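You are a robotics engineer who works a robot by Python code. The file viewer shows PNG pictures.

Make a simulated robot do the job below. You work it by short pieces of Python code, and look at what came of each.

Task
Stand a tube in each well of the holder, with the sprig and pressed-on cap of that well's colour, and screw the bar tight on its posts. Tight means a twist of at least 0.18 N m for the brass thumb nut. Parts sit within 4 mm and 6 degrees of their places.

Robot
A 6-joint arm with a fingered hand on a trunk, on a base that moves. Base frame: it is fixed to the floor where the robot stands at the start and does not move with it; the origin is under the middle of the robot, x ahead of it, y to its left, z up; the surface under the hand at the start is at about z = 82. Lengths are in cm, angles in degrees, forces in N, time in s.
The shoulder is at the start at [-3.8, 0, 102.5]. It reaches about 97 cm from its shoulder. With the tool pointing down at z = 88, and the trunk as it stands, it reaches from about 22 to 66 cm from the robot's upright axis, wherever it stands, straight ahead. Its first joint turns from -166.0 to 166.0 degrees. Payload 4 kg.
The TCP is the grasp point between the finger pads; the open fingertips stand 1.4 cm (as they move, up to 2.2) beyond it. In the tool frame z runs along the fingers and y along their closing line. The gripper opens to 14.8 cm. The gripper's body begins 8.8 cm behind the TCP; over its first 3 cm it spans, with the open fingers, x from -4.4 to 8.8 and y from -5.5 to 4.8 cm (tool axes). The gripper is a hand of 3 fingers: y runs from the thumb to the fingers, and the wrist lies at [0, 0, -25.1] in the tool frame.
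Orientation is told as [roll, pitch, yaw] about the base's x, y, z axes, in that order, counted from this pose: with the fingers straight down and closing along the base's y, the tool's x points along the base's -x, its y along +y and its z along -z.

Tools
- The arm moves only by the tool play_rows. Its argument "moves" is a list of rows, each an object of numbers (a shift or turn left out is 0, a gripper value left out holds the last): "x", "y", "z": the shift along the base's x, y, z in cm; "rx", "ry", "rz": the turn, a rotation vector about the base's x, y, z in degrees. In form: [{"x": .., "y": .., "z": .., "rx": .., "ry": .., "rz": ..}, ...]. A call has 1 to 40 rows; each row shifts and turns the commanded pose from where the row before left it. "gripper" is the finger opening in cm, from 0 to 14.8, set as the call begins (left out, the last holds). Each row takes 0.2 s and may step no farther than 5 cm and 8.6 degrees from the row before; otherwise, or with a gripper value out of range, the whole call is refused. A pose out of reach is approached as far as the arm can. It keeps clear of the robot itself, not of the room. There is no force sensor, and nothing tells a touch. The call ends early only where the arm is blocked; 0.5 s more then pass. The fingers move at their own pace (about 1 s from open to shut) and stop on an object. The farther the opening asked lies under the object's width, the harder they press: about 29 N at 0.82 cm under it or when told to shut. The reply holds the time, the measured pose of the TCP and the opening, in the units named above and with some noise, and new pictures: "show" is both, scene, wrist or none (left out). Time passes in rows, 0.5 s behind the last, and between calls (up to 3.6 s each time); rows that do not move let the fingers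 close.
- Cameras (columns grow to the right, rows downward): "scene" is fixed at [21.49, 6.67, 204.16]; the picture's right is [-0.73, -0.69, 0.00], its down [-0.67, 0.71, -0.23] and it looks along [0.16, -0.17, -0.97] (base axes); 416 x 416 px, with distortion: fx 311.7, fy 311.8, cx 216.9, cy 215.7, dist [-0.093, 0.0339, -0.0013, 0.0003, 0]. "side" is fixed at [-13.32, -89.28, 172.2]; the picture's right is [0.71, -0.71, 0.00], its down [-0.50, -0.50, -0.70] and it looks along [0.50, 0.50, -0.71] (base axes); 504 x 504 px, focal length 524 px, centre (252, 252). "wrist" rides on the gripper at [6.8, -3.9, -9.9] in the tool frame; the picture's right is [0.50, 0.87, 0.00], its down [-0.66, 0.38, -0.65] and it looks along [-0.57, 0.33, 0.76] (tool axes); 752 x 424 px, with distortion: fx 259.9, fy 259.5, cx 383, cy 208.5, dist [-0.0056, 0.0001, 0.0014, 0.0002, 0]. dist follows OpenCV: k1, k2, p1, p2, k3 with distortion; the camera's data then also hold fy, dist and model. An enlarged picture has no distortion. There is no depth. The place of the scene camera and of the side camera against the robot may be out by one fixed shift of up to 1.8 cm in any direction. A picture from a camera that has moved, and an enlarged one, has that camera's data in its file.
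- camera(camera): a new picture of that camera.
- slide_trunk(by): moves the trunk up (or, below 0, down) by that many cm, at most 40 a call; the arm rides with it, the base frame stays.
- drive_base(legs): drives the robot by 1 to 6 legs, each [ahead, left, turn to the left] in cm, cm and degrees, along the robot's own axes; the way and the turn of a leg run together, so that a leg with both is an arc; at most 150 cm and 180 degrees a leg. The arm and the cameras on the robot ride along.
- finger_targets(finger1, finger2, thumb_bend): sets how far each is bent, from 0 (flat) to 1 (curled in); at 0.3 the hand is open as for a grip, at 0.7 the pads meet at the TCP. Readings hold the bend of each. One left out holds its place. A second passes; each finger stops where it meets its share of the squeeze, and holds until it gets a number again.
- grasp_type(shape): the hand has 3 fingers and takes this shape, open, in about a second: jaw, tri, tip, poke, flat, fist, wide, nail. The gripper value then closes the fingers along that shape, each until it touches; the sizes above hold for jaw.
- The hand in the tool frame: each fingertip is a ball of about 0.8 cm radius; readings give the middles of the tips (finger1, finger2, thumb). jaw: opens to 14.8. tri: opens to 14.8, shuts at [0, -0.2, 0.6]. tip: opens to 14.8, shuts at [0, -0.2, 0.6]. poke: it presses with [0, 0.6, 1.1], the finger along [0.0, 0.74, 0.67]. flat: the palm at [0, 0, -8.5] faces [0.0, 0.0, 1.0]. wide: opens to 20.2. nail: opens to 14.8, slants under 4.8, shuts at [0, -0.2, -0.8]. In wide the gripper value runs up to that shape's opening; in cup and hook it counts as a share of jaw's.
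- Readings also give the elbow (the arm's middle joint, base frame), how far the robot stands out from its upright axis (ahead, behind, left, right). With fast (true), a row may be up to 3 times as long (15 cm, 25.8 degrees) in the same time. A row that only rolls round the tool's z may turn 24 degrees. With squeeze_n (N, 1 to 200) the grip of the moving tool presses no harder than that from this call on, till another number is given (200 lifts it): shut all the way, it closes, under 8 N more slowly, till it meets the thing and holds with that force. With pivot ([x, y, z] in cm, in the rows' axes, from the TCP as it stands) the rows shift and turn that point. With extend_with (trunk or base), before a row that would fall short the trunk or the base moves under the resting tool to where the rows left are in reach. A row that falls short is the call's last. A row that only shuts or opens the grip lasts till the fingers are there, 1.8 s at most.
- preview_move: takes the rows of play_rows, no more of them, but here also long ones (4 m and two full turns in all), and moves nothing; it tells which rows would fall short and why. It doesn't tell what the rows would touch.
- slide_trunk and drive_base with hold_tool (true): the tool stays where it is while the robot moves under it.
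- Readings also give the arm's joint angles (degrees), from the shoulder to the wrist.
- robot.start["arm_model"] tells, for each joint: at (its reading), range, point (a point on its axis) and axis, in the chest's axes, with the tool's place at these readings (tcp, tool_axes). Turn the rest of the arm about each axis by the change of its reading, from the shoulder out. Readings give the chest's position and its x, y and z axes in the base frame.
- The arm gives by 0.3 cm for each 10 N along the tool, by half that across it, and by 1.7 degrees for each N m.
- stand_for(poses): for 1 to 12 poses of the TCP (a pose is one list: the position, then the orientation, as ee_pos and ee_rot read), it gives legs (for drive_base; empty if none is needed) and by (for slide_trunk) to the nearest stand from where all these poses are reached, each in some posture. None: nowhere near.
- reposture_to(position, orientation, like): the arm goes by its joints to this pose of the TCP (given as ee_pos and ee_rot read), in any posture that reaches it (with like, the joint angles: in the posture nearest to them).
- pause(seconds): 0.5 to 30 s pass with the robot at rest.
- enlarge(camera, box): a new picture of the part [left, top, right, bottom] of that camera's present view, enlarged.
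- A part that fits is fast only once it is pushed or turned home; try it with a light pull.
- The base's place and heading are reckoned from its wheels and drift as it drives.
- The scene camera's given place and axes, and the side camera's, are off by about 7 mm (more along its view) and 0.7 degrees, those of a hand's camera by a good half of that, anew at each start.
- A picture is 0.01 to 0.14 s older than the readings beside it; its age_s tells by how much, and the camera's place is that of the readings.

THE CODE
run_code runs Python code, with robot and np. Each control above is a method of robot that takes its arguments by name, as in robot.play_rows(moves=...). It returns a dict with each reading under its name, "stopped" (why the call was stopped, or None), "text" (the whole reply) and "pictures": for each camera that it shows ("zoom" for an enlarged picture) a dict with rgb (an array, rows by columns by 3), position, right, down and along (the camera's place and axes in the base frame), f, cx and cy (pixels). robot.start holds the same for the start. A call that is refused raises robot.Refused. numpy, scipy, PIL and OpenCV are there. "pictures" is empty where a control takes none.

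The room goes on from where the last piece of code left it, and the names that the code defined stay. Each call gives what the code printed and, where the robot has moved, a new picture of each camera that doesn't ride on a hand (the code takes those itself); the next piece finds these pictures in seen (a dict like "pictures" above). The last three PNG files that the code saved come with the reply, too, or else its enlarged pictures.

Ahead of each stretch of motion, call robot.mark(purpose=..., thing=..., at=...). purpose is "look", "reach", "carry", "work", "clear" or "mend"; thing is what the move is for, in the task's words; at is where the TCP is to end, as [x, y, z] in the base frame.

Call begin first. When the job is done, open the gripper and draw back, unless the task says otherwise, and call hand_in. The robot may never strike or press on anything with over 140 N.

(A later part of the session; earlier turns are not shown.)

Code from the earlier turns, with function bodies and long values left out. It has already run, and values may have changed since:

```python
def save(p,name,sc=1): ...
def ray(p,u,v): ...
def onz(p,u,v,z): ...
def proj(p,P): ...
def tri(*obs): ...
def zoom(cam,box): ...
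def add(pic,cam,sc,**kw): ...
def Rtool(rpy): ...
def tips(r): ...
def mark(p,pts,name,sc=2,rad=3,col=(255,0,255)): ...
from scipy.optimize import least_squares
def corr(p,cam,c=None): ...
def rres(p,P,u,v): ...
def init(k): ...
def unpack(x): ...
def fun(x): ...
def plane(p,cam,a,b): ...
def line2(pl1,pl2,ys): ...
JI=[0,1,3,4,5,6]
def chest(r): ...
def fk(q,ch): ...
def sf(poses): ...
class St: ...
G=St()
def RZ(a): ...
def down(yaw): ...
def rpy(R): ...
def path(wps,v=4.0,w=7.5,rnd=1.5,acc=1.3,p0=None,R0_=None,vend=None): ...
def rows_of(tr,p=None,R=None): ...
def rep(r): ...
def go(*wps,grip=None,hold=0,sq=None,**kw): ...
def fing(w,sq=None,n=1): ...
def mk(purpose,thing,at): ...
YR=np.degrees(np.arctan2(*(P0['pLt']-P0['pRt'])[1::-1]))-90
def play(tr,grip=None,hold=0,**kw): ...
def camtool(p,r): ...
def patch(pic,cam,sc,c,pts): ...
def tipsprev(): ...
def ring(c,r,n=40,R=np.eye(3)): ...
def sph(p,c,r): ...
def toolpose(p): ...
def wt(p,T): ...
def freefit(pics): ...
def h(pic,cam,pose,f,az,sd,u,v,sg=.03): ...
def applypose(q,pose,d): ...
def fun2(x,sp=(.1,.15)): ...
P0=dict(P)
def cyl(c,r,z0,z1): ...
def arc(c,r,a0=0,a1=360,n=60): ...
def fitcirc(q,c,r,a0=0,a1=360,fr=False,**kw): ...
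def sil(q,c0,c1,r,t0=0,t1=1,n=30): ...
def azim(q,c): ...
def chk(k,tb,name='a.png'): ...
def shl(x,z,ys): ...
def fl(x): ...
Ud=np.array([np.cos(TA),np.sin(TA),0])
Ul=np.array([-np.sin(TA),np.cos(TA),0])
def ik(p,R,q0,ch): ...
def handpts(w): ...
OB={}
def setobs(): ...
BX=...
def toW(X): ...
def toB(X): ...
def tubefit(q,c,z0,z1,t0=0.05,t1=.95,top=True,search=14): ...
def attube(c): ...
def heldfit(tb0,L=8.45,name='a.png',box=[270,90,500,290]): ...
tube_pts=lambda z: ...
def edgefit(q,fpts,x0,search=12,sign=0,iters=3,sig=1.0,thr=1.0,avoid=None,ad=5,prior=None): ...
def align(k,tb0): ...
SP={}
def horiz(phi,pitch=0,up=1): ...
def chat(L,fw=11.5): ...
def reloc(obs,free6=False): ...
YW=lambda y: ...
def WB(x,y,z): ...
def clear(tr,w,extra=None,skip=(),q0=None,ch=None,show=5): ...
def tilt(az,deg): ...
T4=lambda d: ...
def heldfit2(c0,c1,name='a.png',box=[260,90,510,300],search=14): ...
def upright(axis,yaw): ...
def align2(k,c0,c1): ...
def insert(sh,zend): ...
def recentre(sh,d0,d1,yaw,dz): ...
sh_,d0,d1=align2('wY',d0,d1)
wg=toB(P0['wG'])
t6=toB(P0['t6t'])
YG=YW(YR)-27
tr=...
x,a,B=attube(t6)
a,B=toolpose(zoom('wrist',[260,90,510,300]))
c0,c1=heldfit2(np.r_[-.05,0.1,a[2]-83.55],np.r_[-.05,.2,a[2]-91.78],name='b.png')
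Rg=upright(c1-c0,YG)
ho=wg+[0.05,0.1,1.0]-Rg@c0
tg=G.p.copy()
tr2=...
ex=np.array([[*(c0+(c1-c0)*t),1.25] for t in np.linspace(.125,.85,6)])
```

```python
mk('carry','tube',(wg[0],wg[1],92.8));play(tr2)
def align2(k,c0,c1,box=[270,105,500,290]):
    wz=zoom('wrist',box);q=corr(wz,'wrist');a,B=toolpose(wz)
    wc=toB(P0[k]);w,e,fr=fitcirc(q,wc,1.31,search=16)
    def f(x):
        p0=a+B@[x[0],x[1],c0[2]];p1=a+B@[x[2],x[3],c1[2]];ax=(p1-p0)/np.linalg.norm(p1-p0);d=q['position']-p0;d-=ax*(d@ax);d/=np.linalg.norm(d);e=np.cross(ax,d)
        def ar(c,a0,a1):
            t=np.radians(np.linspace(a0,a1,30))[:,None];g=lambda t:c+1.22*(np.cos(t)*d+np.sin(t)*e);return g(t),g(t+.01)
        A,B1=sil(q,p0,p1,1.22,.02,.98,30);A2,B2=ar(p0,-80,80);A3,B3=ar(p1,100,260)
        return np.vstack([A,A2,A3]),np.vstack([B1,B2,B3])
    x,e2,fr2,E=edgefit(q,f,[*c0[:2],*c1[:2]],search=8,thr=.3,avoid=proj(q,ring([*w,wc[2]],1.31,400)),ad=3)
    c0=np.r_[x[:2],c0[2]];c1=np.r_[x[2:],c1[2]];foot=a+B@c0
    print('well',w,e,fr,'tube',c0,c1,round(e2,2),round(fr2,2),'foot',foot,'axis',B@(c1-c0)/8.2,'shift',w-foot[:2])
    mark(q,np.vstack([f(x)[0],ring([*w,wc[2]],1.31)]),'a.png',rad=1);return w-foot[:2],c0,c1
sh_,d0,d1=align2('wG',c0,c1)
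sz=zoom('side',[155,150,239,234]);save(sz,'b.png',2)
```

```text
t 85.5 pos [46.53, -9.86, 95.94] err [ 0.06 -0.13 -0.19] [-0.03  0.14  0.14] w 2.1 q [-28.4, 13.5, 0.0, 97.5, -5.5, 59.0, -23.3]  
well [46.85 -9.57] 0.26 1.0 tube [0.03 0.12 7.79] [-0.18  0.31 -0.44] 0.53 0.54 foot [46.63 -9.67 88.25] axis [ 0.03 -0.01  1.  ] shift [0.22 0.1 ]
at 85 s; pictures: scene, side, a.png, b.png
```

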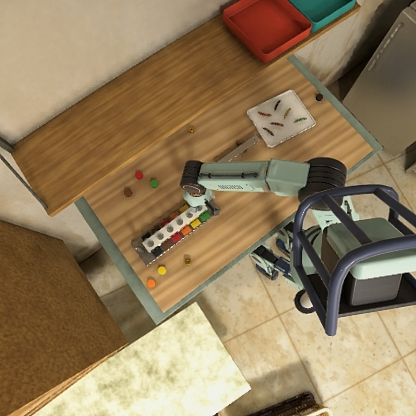

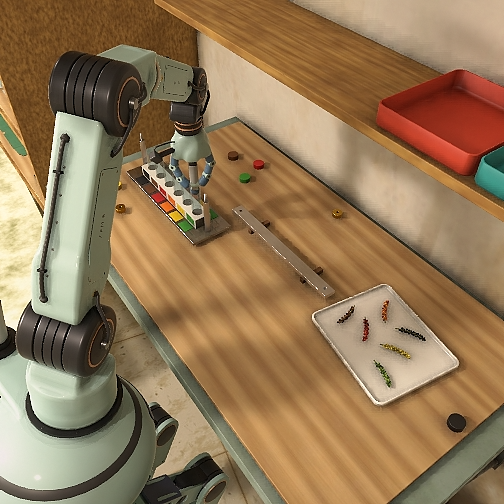

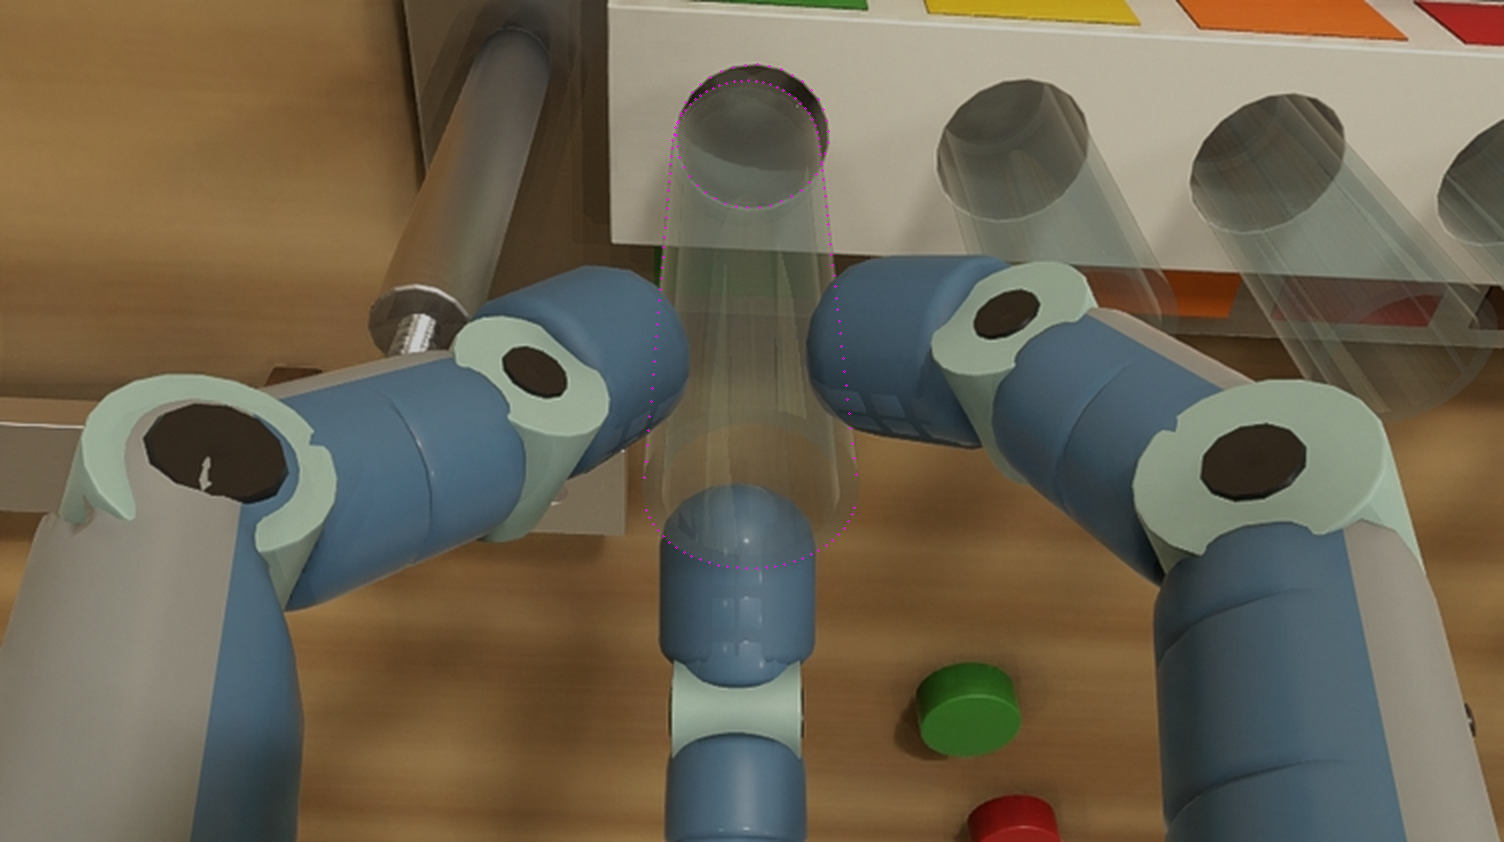

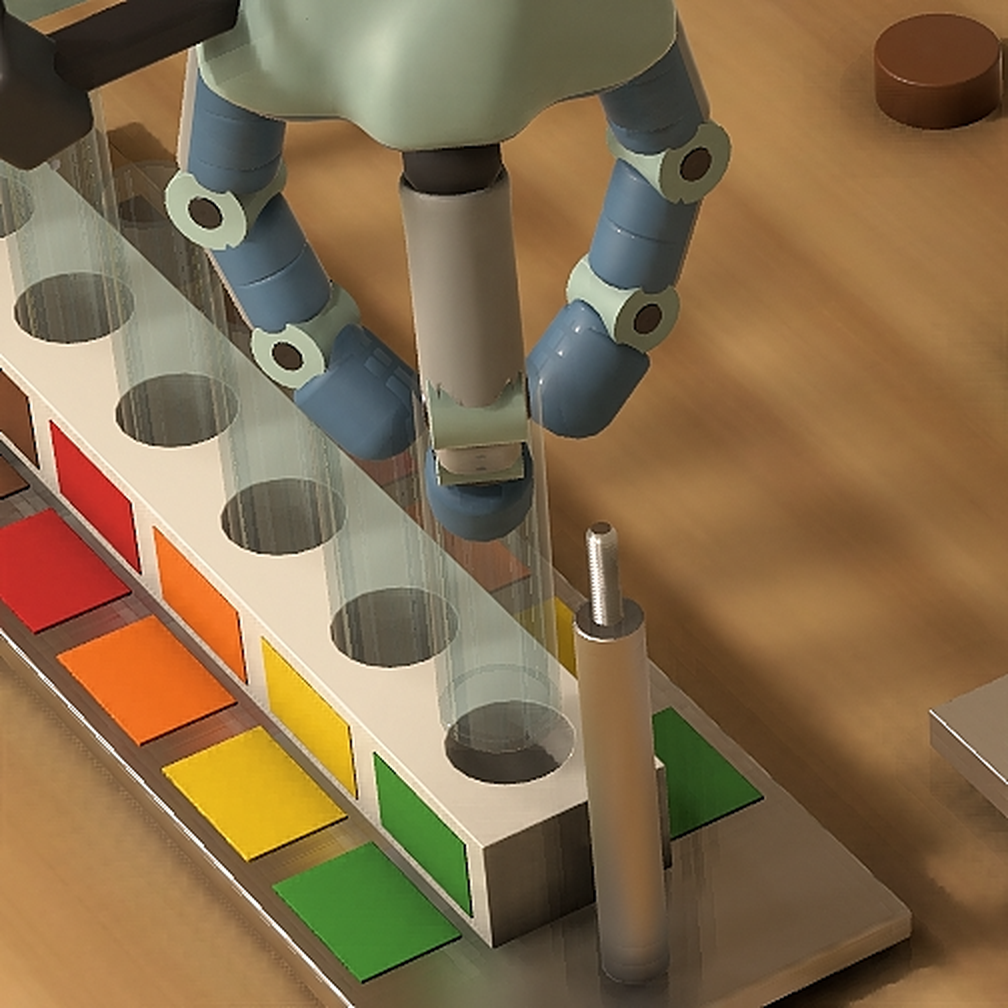

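```python
recentre([.25,.09],d0,d1,YG,-0.2)
sh_,d0,d1=align2('wG',d0,d1)
sz=zoom('side',[155,150,239,234]);save(sz,'b.png',2)
```

```text
t 86.1 pos [46.56, -9.69, 95.96] err [ 0.05 -0.09  0.04] [0.13 0.28 0.06] w 2.1 q [-29.1, 13.1, 0.0, 98.6, -7.0, 57.3, -21.8]  
well [46.66 -9.52] 0.25 1.0 tube [0.04 0.12 7.79] [-0.19  0.31 -0.44] 0.49 0.61 foot [46.67 -9.54 88.04] axis [ 0.01 -0.    1.  ] shift [-0.01  0.01]
at 86 s; pictures: scene, side, a.png, b.png
```

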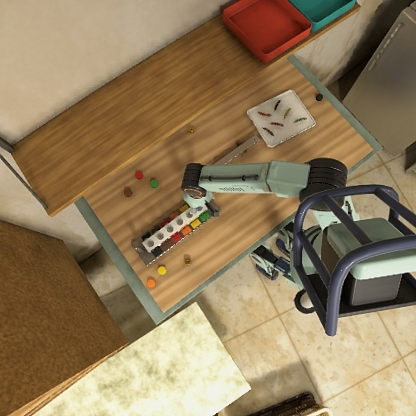

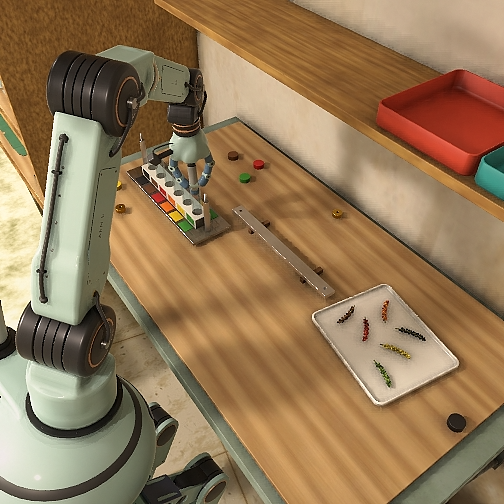

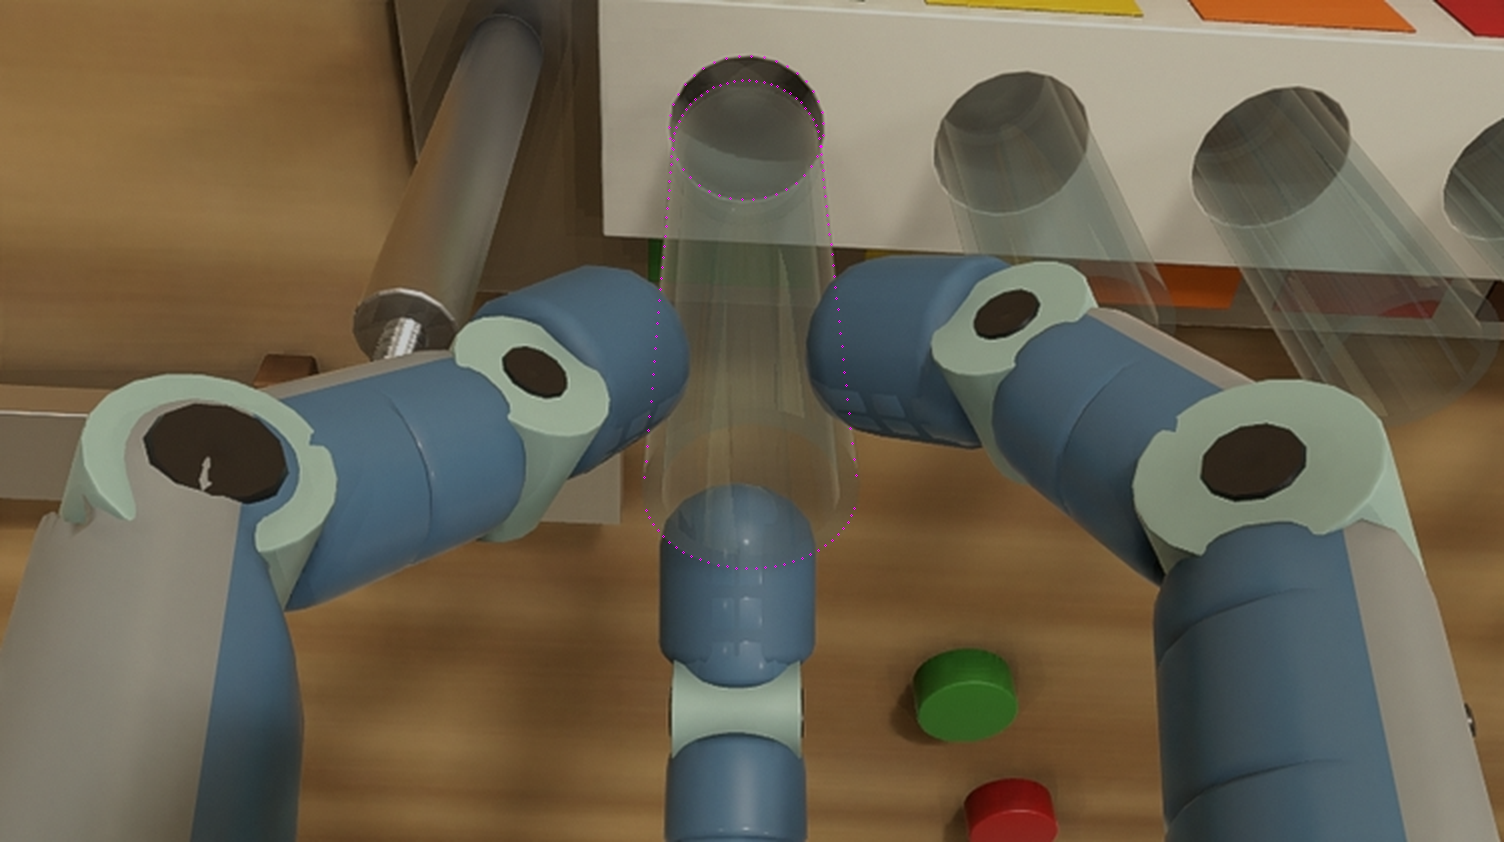

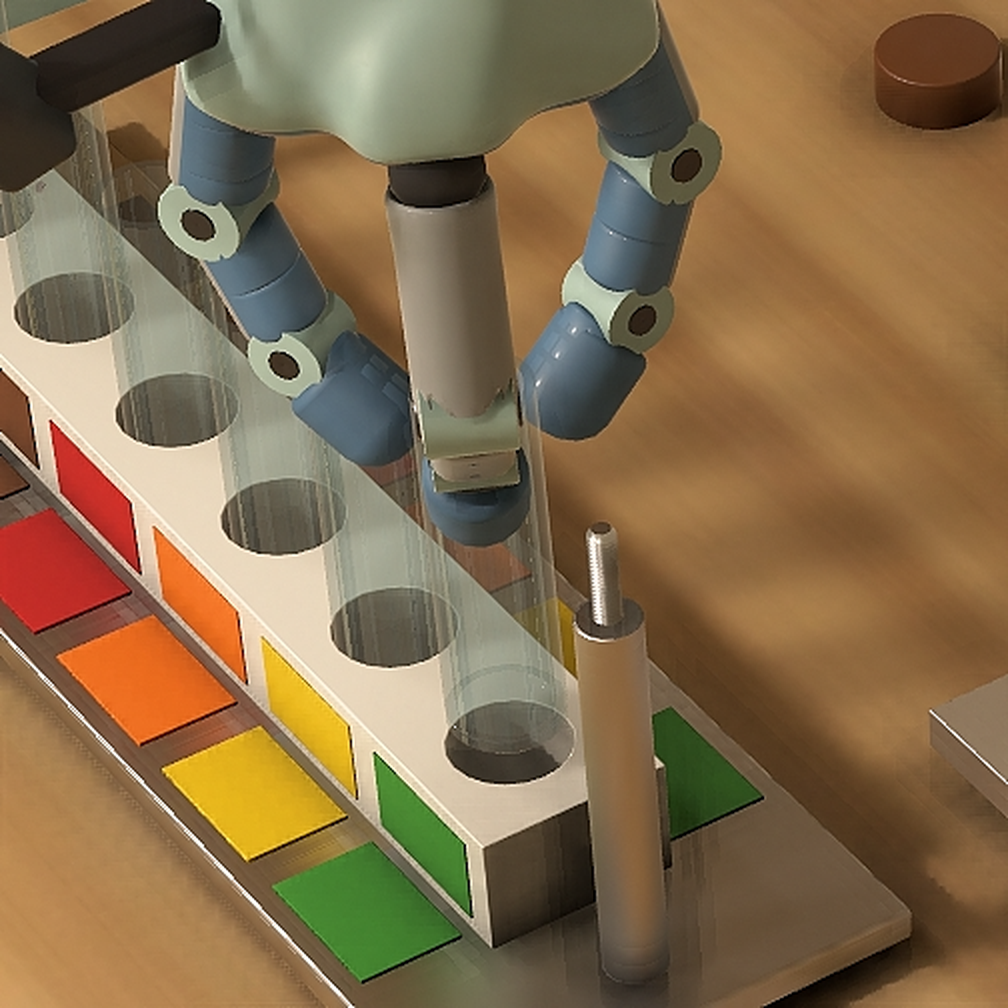

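```python
insert(sh_,92.95)
tr_s=corr(zoom('side',[305,280,389,364]),'side');save(tr_s,'b.png',2)
tr_c=corr(zoom('scene',[240,100,310,170]),'scene');save(tr_c,'c.png',2)
```

```text
t 87.3 pos [46.66, -9.65, 92.96] err [ 0.16 -0.06  0.01] [-0.09  0.31 -0.05] w 2.1 q [-28.7, 15.2, 0.0, 100.4, -7.2, 53.3, -21.6]  
[[1.54, 0.89, 0.51], [-1.81, 1.01, 0.52], [-0.1, -1.47, 0.53]]
at 87 s; pictures: scene, side, a.png, b.png, c.png
```

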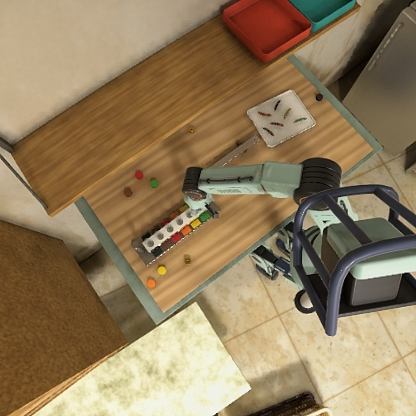

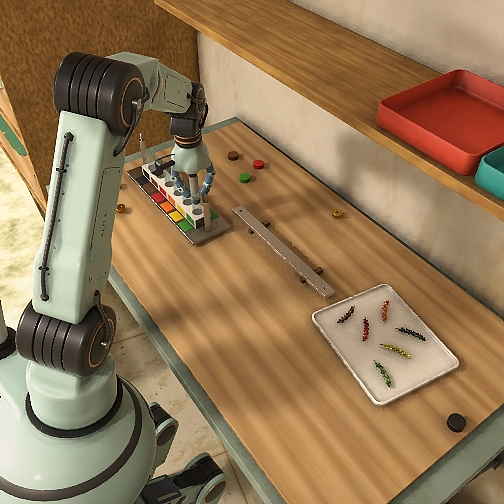

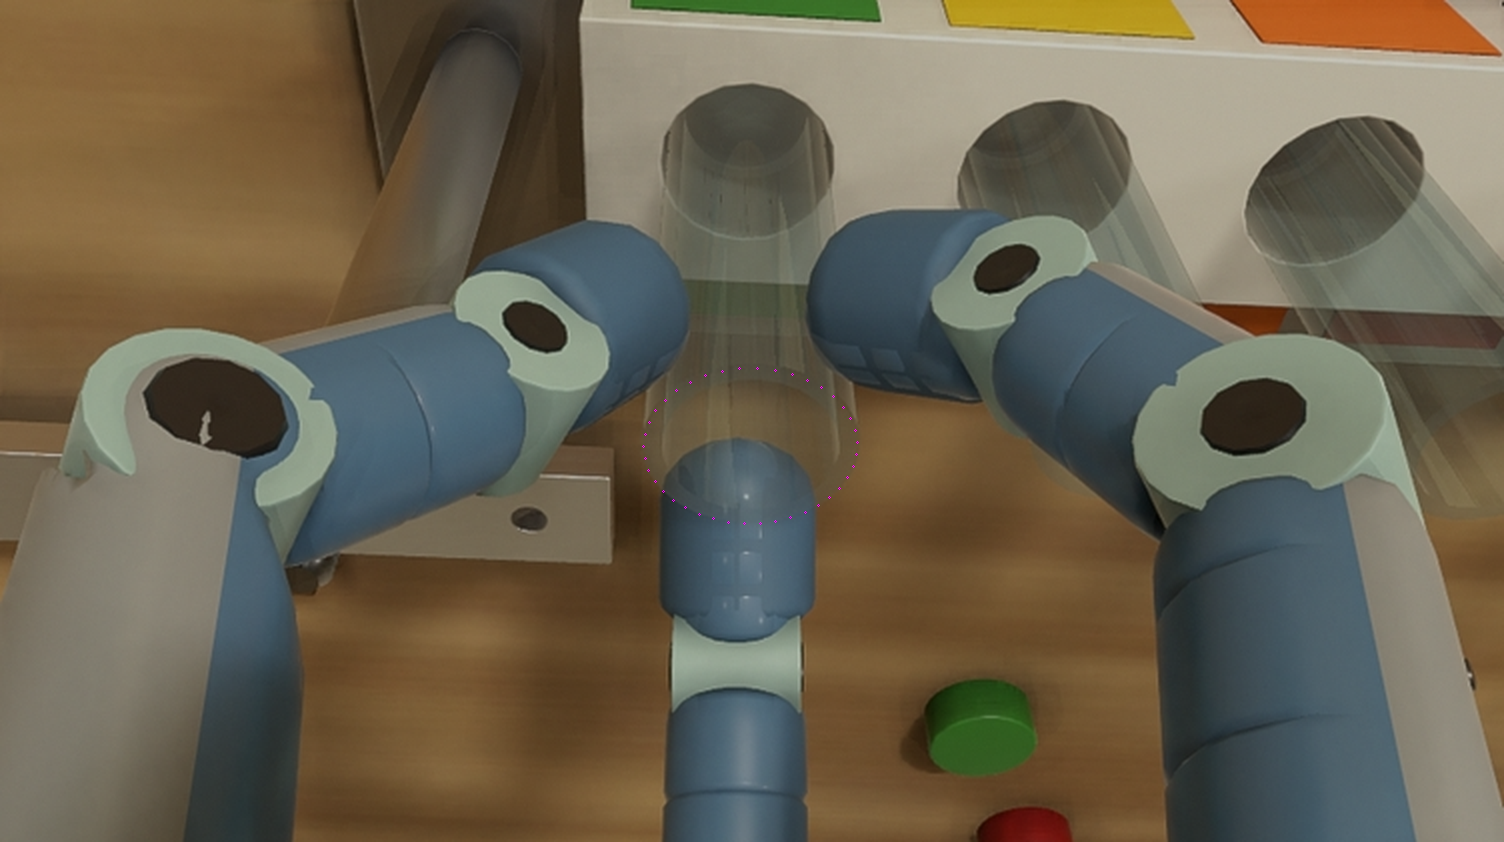

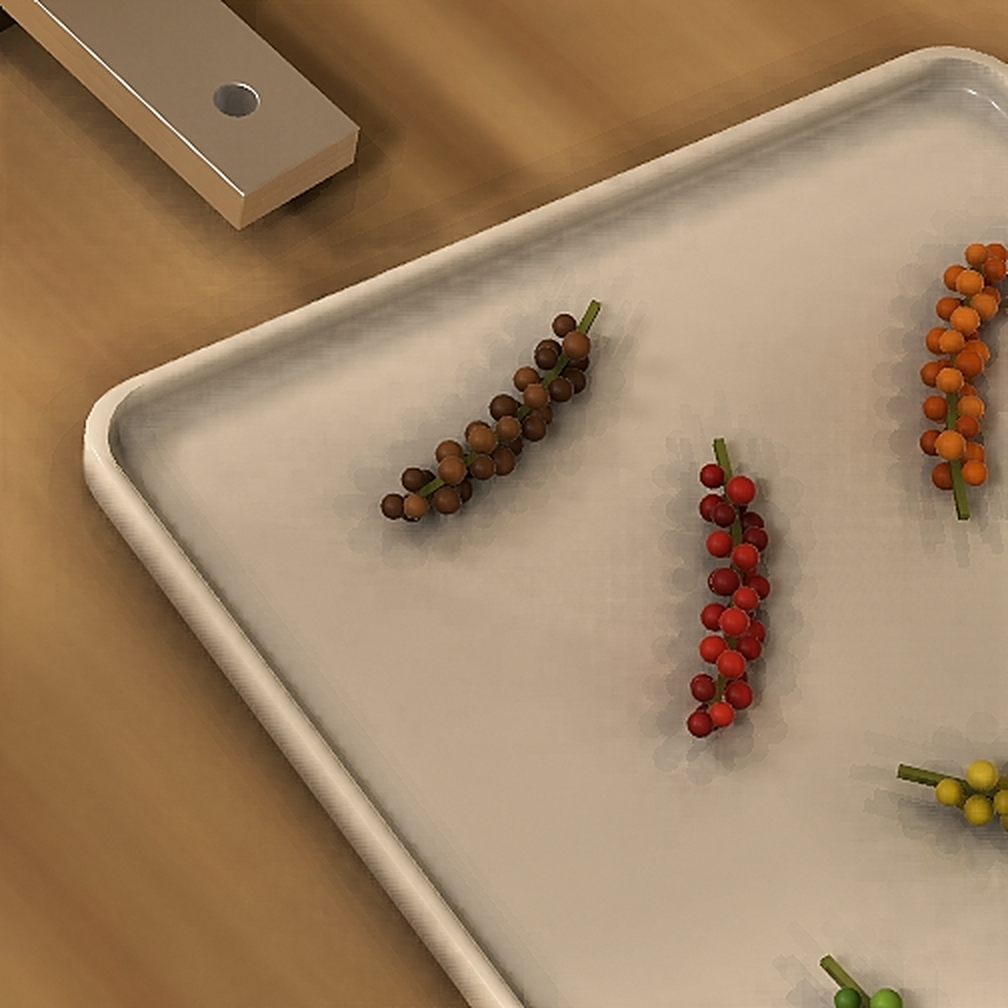

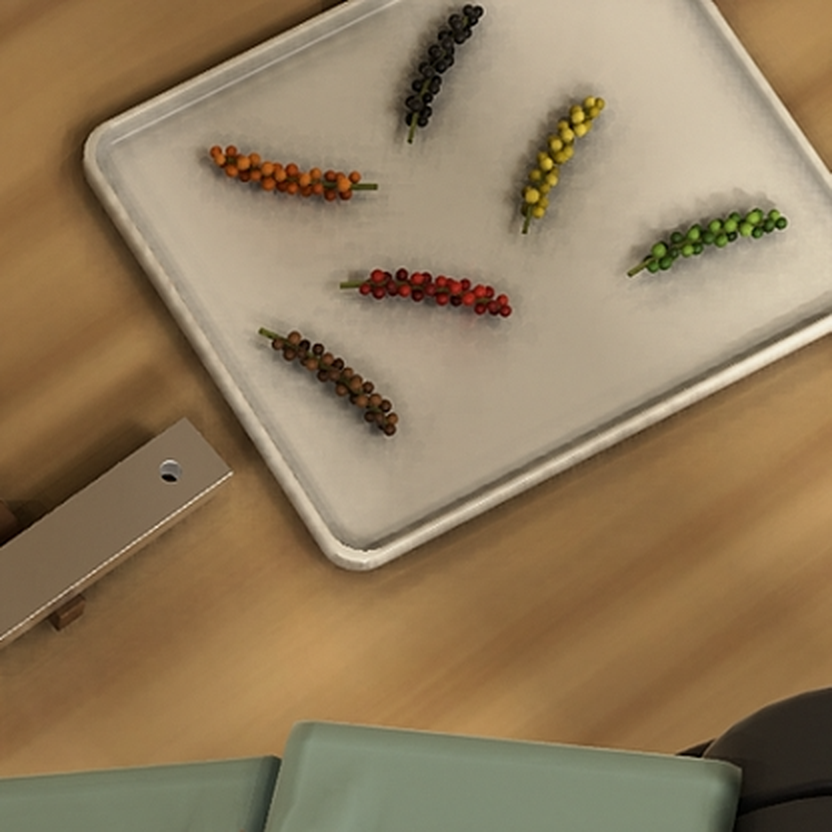

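```python
mk('clear','tube',(G.p[0],G.p[1],99));fing(3.2)
OB.pop('t6')
for k in 'KBROYG': OB['t'+k]=(*P0['w'+k][:2],1.25,93.0)
def sgrasp(A,B,s=1.8,yo=-0.6,z=85.2):
    e=(B-A)*[1,1,0];L=np.linalg.norm(e);e/=L;n=np.array([-e[1],e[0],0]);t=L/2-s;Rc=11.2
    Cc=(A+B)/2+e*t+n*(.42-t*t/2/Rc);az=np.degrees(np.arctan2(e[1],e[0])-t/Rc);R=down(az-180)
    p=Cc-R[:,1]*yo;p[2]=z;return p,R,(az-180+180)%360-180
pts=[]
for k in SP:
    p,R,yaw=sgrasp(*SP[k][:2]);print(k,p,yaw)
    for az in(30,150,270): pts.append(ring(p+R@[2.4*np.cos(np.radians(az)),2.4*np.sin(np.radians(az)),.6],.8))
mark(tr_c,np.vstack(pts),'a.png',rad=1)
def qsol(p,R,seed): 
    q,e,_=ik(p,R,seed,chest(G.r));return q,e
for k in SP:
    p,R,yaw=sgrasp(toB(SP[k][0]),toB(SP[k][1]));q,e=qsol(p,R,[30,35,0,80,5,60,(-120-yaw+180)%360-180]);
    out=[]
    for phi in(-15,-5,5):
        q2,e2=qsol(np.r_[toB(P0['w'+k])[:2],96.5],horiz(phi),[-55,35,0,120,-120,90,-105]);out.append(q2[JI].round())
    print(k,q[JI].round(),*out)
```

```text
t 88.5 pos [46.65, -9.65, 93.0] err [ 0.15 -0.06  0.05] [0.07 0.2  0.16] w 3.17 q [-28.7, 15.2, 0.0, 100.5, -7.2, 53.3, -21.6]  
B [ 48.5  -54.32  85.2 ] -4.081175108939419
R [ 48.08 -59.9   85.2 ] 26.628150017801545
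O [ 57.18 -59.92  85.2 ] -156.9002699970122
K [ 54.62 -68.1   85.2 ] 99.99872732858995
Y [ 48.92 -68.18  85.2 ] 97.04267520237323
G [ 42.17 -68.97  85.2 ] 56.48922012918581
B [  26.   24.  101.    7.   46. -116.] [ -62.   45.   98. -106.   91. -123.] [ -61.   41.  108. -116.   87. -118.] [ -58.   37.  116. -128.   84. -112.]
R [  32.   27.   95.    8.   49. -153.] [ -61.   41.  108. -107.   92. -117.] [ -59.   37.  117. -118.   89. -113.] [ -56.   34.  124. -130.   86. -108.]
O [27. 38. 74.  6. 59. 37.] [ -59.   37.  117. -109.   92. -112.] [ -56.   34.  125. -120.   90. -108.] [ -53.   31.  131. -134.   89. -104.]
K [ 35.  42.  68.   7.  62. 132.] [ -64.   49.   88. -105.   90. -129.] [ -63.   45.   98. -114.   86. -123.] [ -60.   41.  107. -125.   82. -117.]
Y [ 39.  35.  82.   8.  55. 130.] [ -56.   34.  125. -111.   93. -107.] [ -53.   31.  132. -123.   92. -103.] [ -49.   29.  138. -137.   92. -100.]
G [  44.   29.   94.   10.   50. -196.] [ -53.   31.  133. -113.   94. -102.] [ -50.   29.  140. -126.   94.  -99.] [ -44.   27.  145. -142.   95.  -96.]
at 89 s; pictures: scene, side, a.png
```

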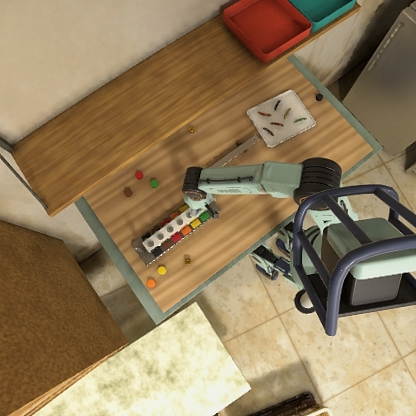

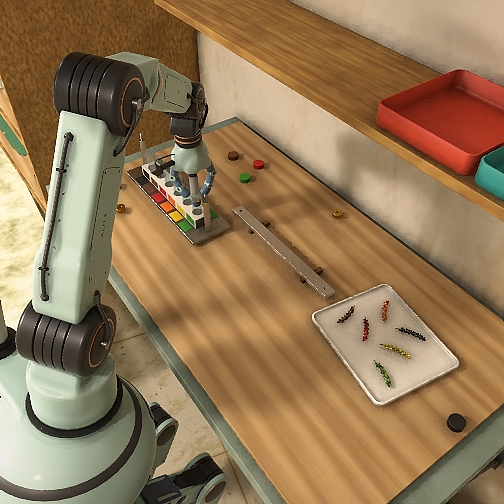

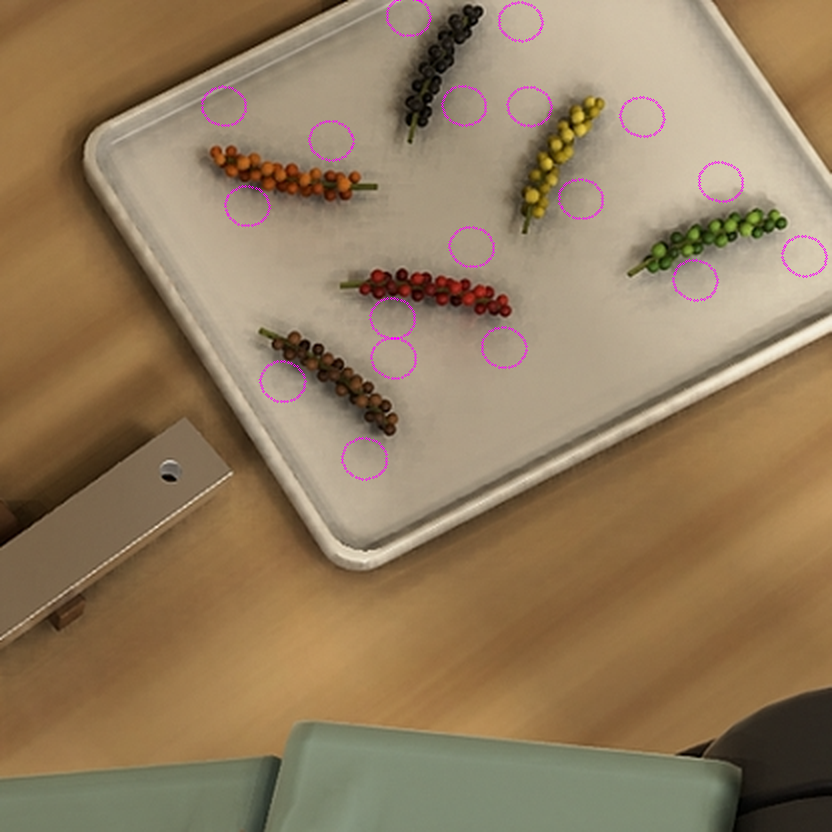

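```python
BX['tray']=(np.array([49.8,-63.6,0]),0,0,84.3)
p,R,yaw=sgrasp(toB(SP['R'][0]),toB(SP['R'][1]))
tr=path([(np.r_[G.p[:2],99.5],None),((44,-24,99),down(-20)),(p+[0,3,6.5],R),(p+[0,0,2.0],None,2)],rnd=1.0)
_=clear(tr,3.2,show=6)
mk('reach','red sprig',p);play(tr)
def sview(k,name='a.png',box=[283,130,483,280]):
    wz=zoom('wrist',box);q=corr(wz,'wrist');mark(q,[toB(SP[k][0]),toB(SP[k][1])],name,rad=3);return q,toolpose(wz)
q,(a,B)=sview('R');print(a,G.r['fingertips'])
```

```text
19 rows; ikerr 0.00 far 54.4 qmin [ -29.    1.   95.   -7.   51. -153.] qmax [ 32.  25. 110.   7.  62. -21.] dq 11.6 [('tG', (0.32, 0)), ('tY', (0.65, 0)), ('postR', (0.68, 0)), ('studR', (0.81, 1)), ('tray', (1.86, 18)), ('table', (2.4, 18))]
t 92.8 pos [47.91, -59.28, 87.08] err [ 0.14 -0.09 -0.12] [ 0.13 -0.04 -0.32] w 3.2 q [32.0, 25.6, 0.0, 94.3, 7.5, 51.2, -152.9]  
[ 47.84 -59.38  87.  ] [[2.02, 1.2, 0.59], [-2.07, 1.28, 0.6], [-0.01, -2.42, 0.48]]
at 93 s; pictures: scene, side, a.png
```

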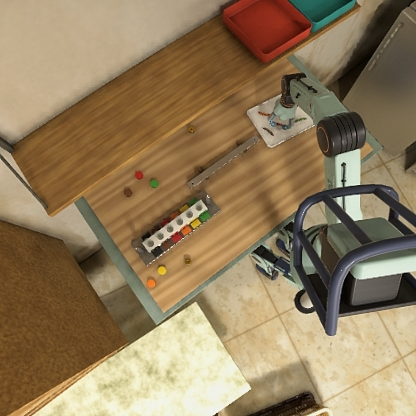

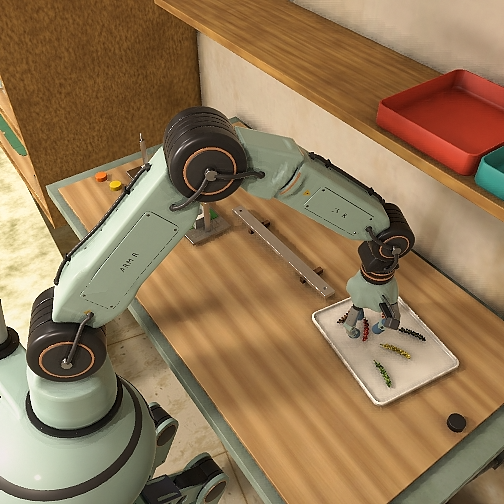

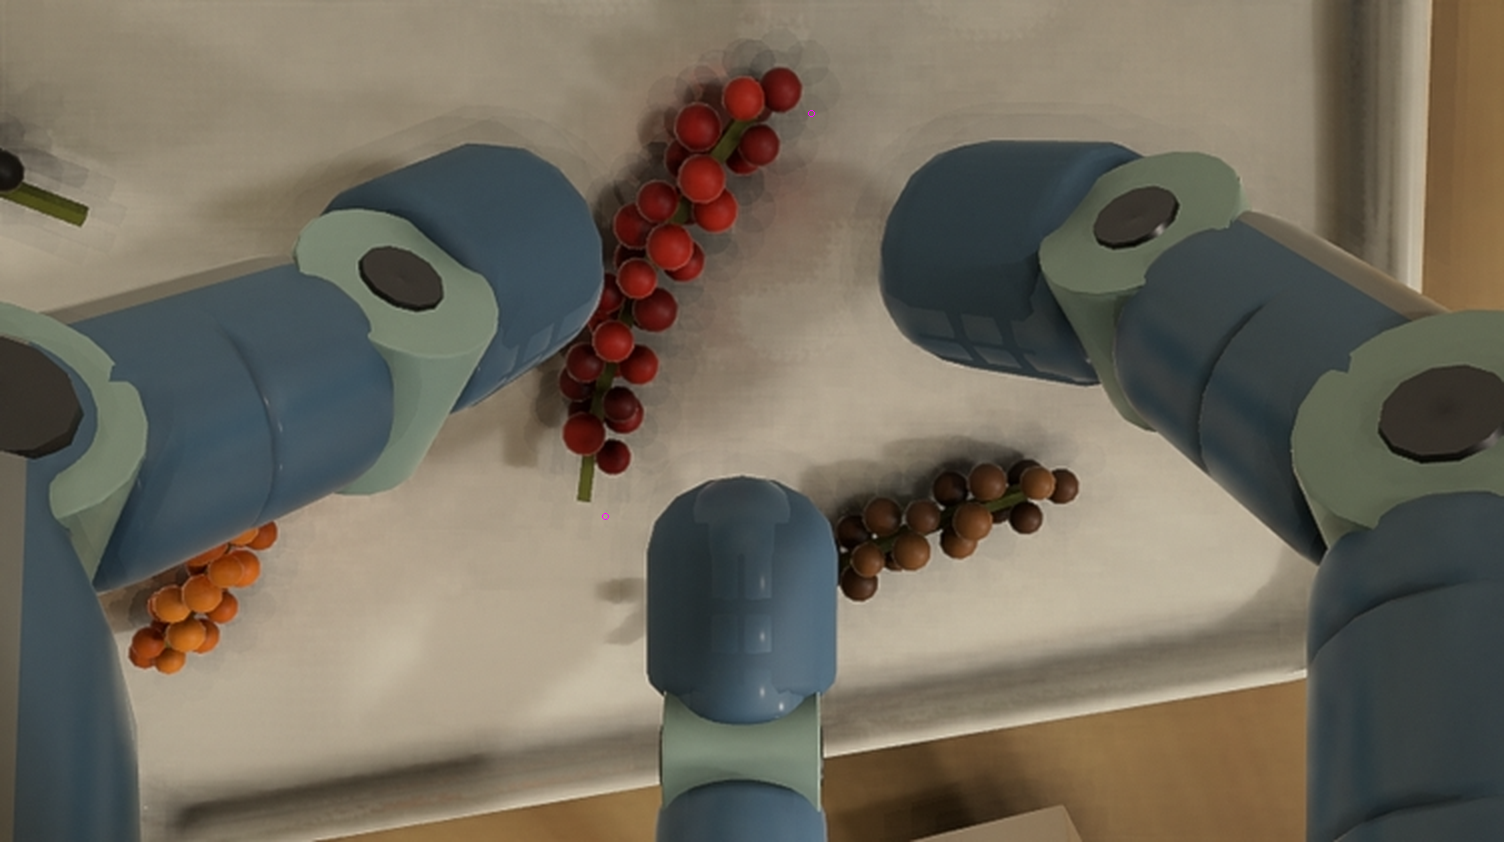

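```python
def localfit(obs):
    c=np.mean([toB(P0[k]) for _,k,_,_ in obs],0)
    def f(x): return np.concatenate([rres(q,RZ(x[3])@(toB(P0[k])-c)+c+x[:3],u/2,v/2) for q,k,u,v in obs])
    so=least_squares(f,np.zeros(4),loss='soft_l1',f_scale=.05);print('local shift',so.x,np.round(np.linalg.norm(so.fun.reshape(-1,2),axis=1),2));return so.x
localfit([(q,'sR',584,500),(q,'stR',780,89),(q,'stB',1063,485),(q,'sK',86,216)])
A_=onz(q,584/2,500/2,84.27);B_=onz(q,780/2,89/2,84.27);print(A_,B_,np.linalg.norm(A_-B_))
sz=corr(zoom('side',[330,280,414,364]),'side');Tt=toW(a+np.array(G.r['fingertips'])@B.T)
mark(sz,np.vstack([sph(sz,t,.8) for t in Tt]),'b.png',rad=1)
```

```text
local shift [ 0.16 -0.28 -0.19  0.18] [0.02 0.03 0.01 0.02]
[ 51.5  -57.43  84.27] [ 46.48 -60.8   84.27] 6.051464522868286
at 93 s; pictures: b.png
```

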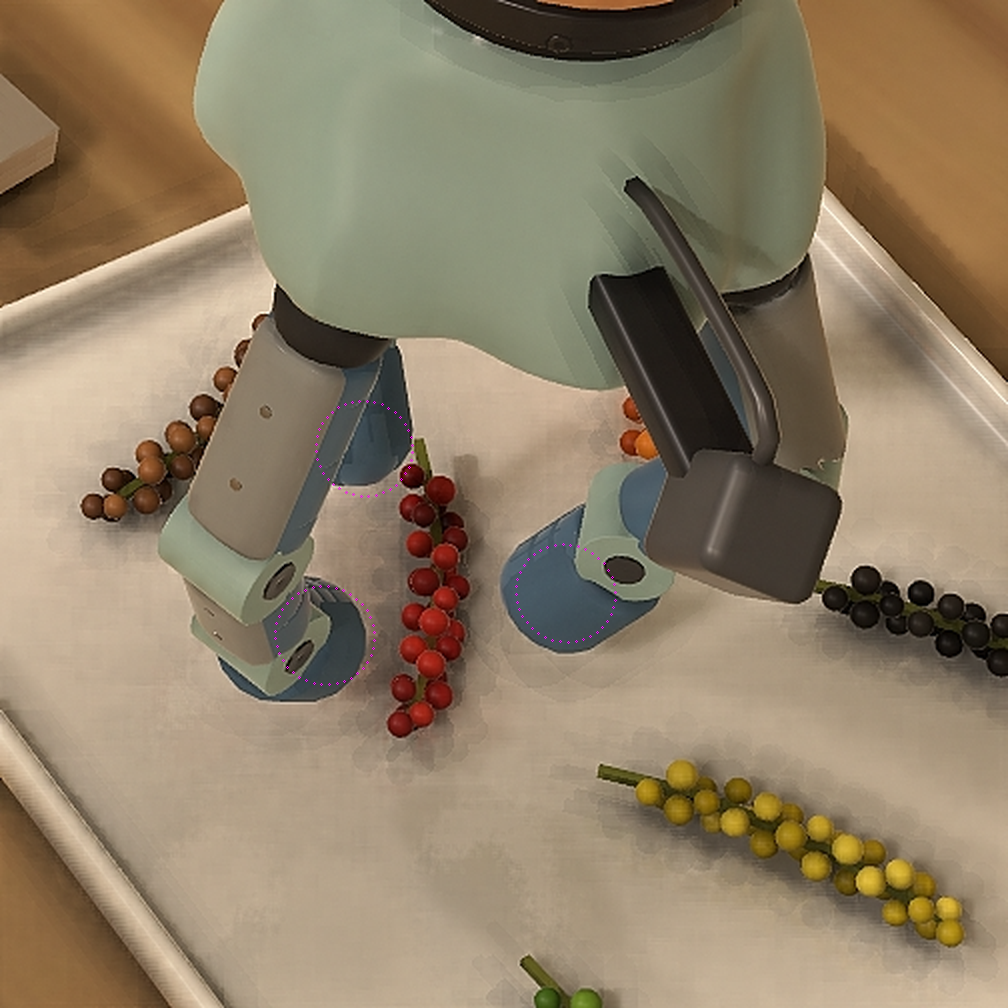

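```python
go((np.r_[G.p[:2]+[.09,-.09],85.18],None),v=.8);print(G.r['fingertips'])
q,(a,B)=sview('R','a.png')
fing(0,sq=6);print(G.r['fingertips'],G.r['bend'])
q,(a,B)=sview('R','b.png')
sz=corr(zoom('side',[330,280,414,364]),'side');save(sz,'c.png',2)
```

```text
t 93.8 pos [48.09, -59.31, 85.2] err [ 0.23 -0.03  0.02] [ 0.05 -0.09 -0.32] w 3.27 q [31.8, 27.5, 0.0, 94.8, 7.7, 48.8, -153.0]  
[[2.11, 1.0, 0.54], [-2.0, 1.17, 0.71], [-0.01, -2.42, 0.48]]
t 94.9 pos [48.17, -59.26, 85.22] err [0.31 0.02 0.04] [ 0.05 -0.09 -0.32] w 1.23 q [31.8, 27.4, 0.0, 94.7, 7.7, 48.9, -153.0]  
[[1.01, 0.53, 0.64], [-1.03, 0.59, 0.7], [0.02, -1.91, 0.58]] [0.67, 0.67, 0.65]
at 95 s; pictures: scene, side, a.png, b.png, c.png
```

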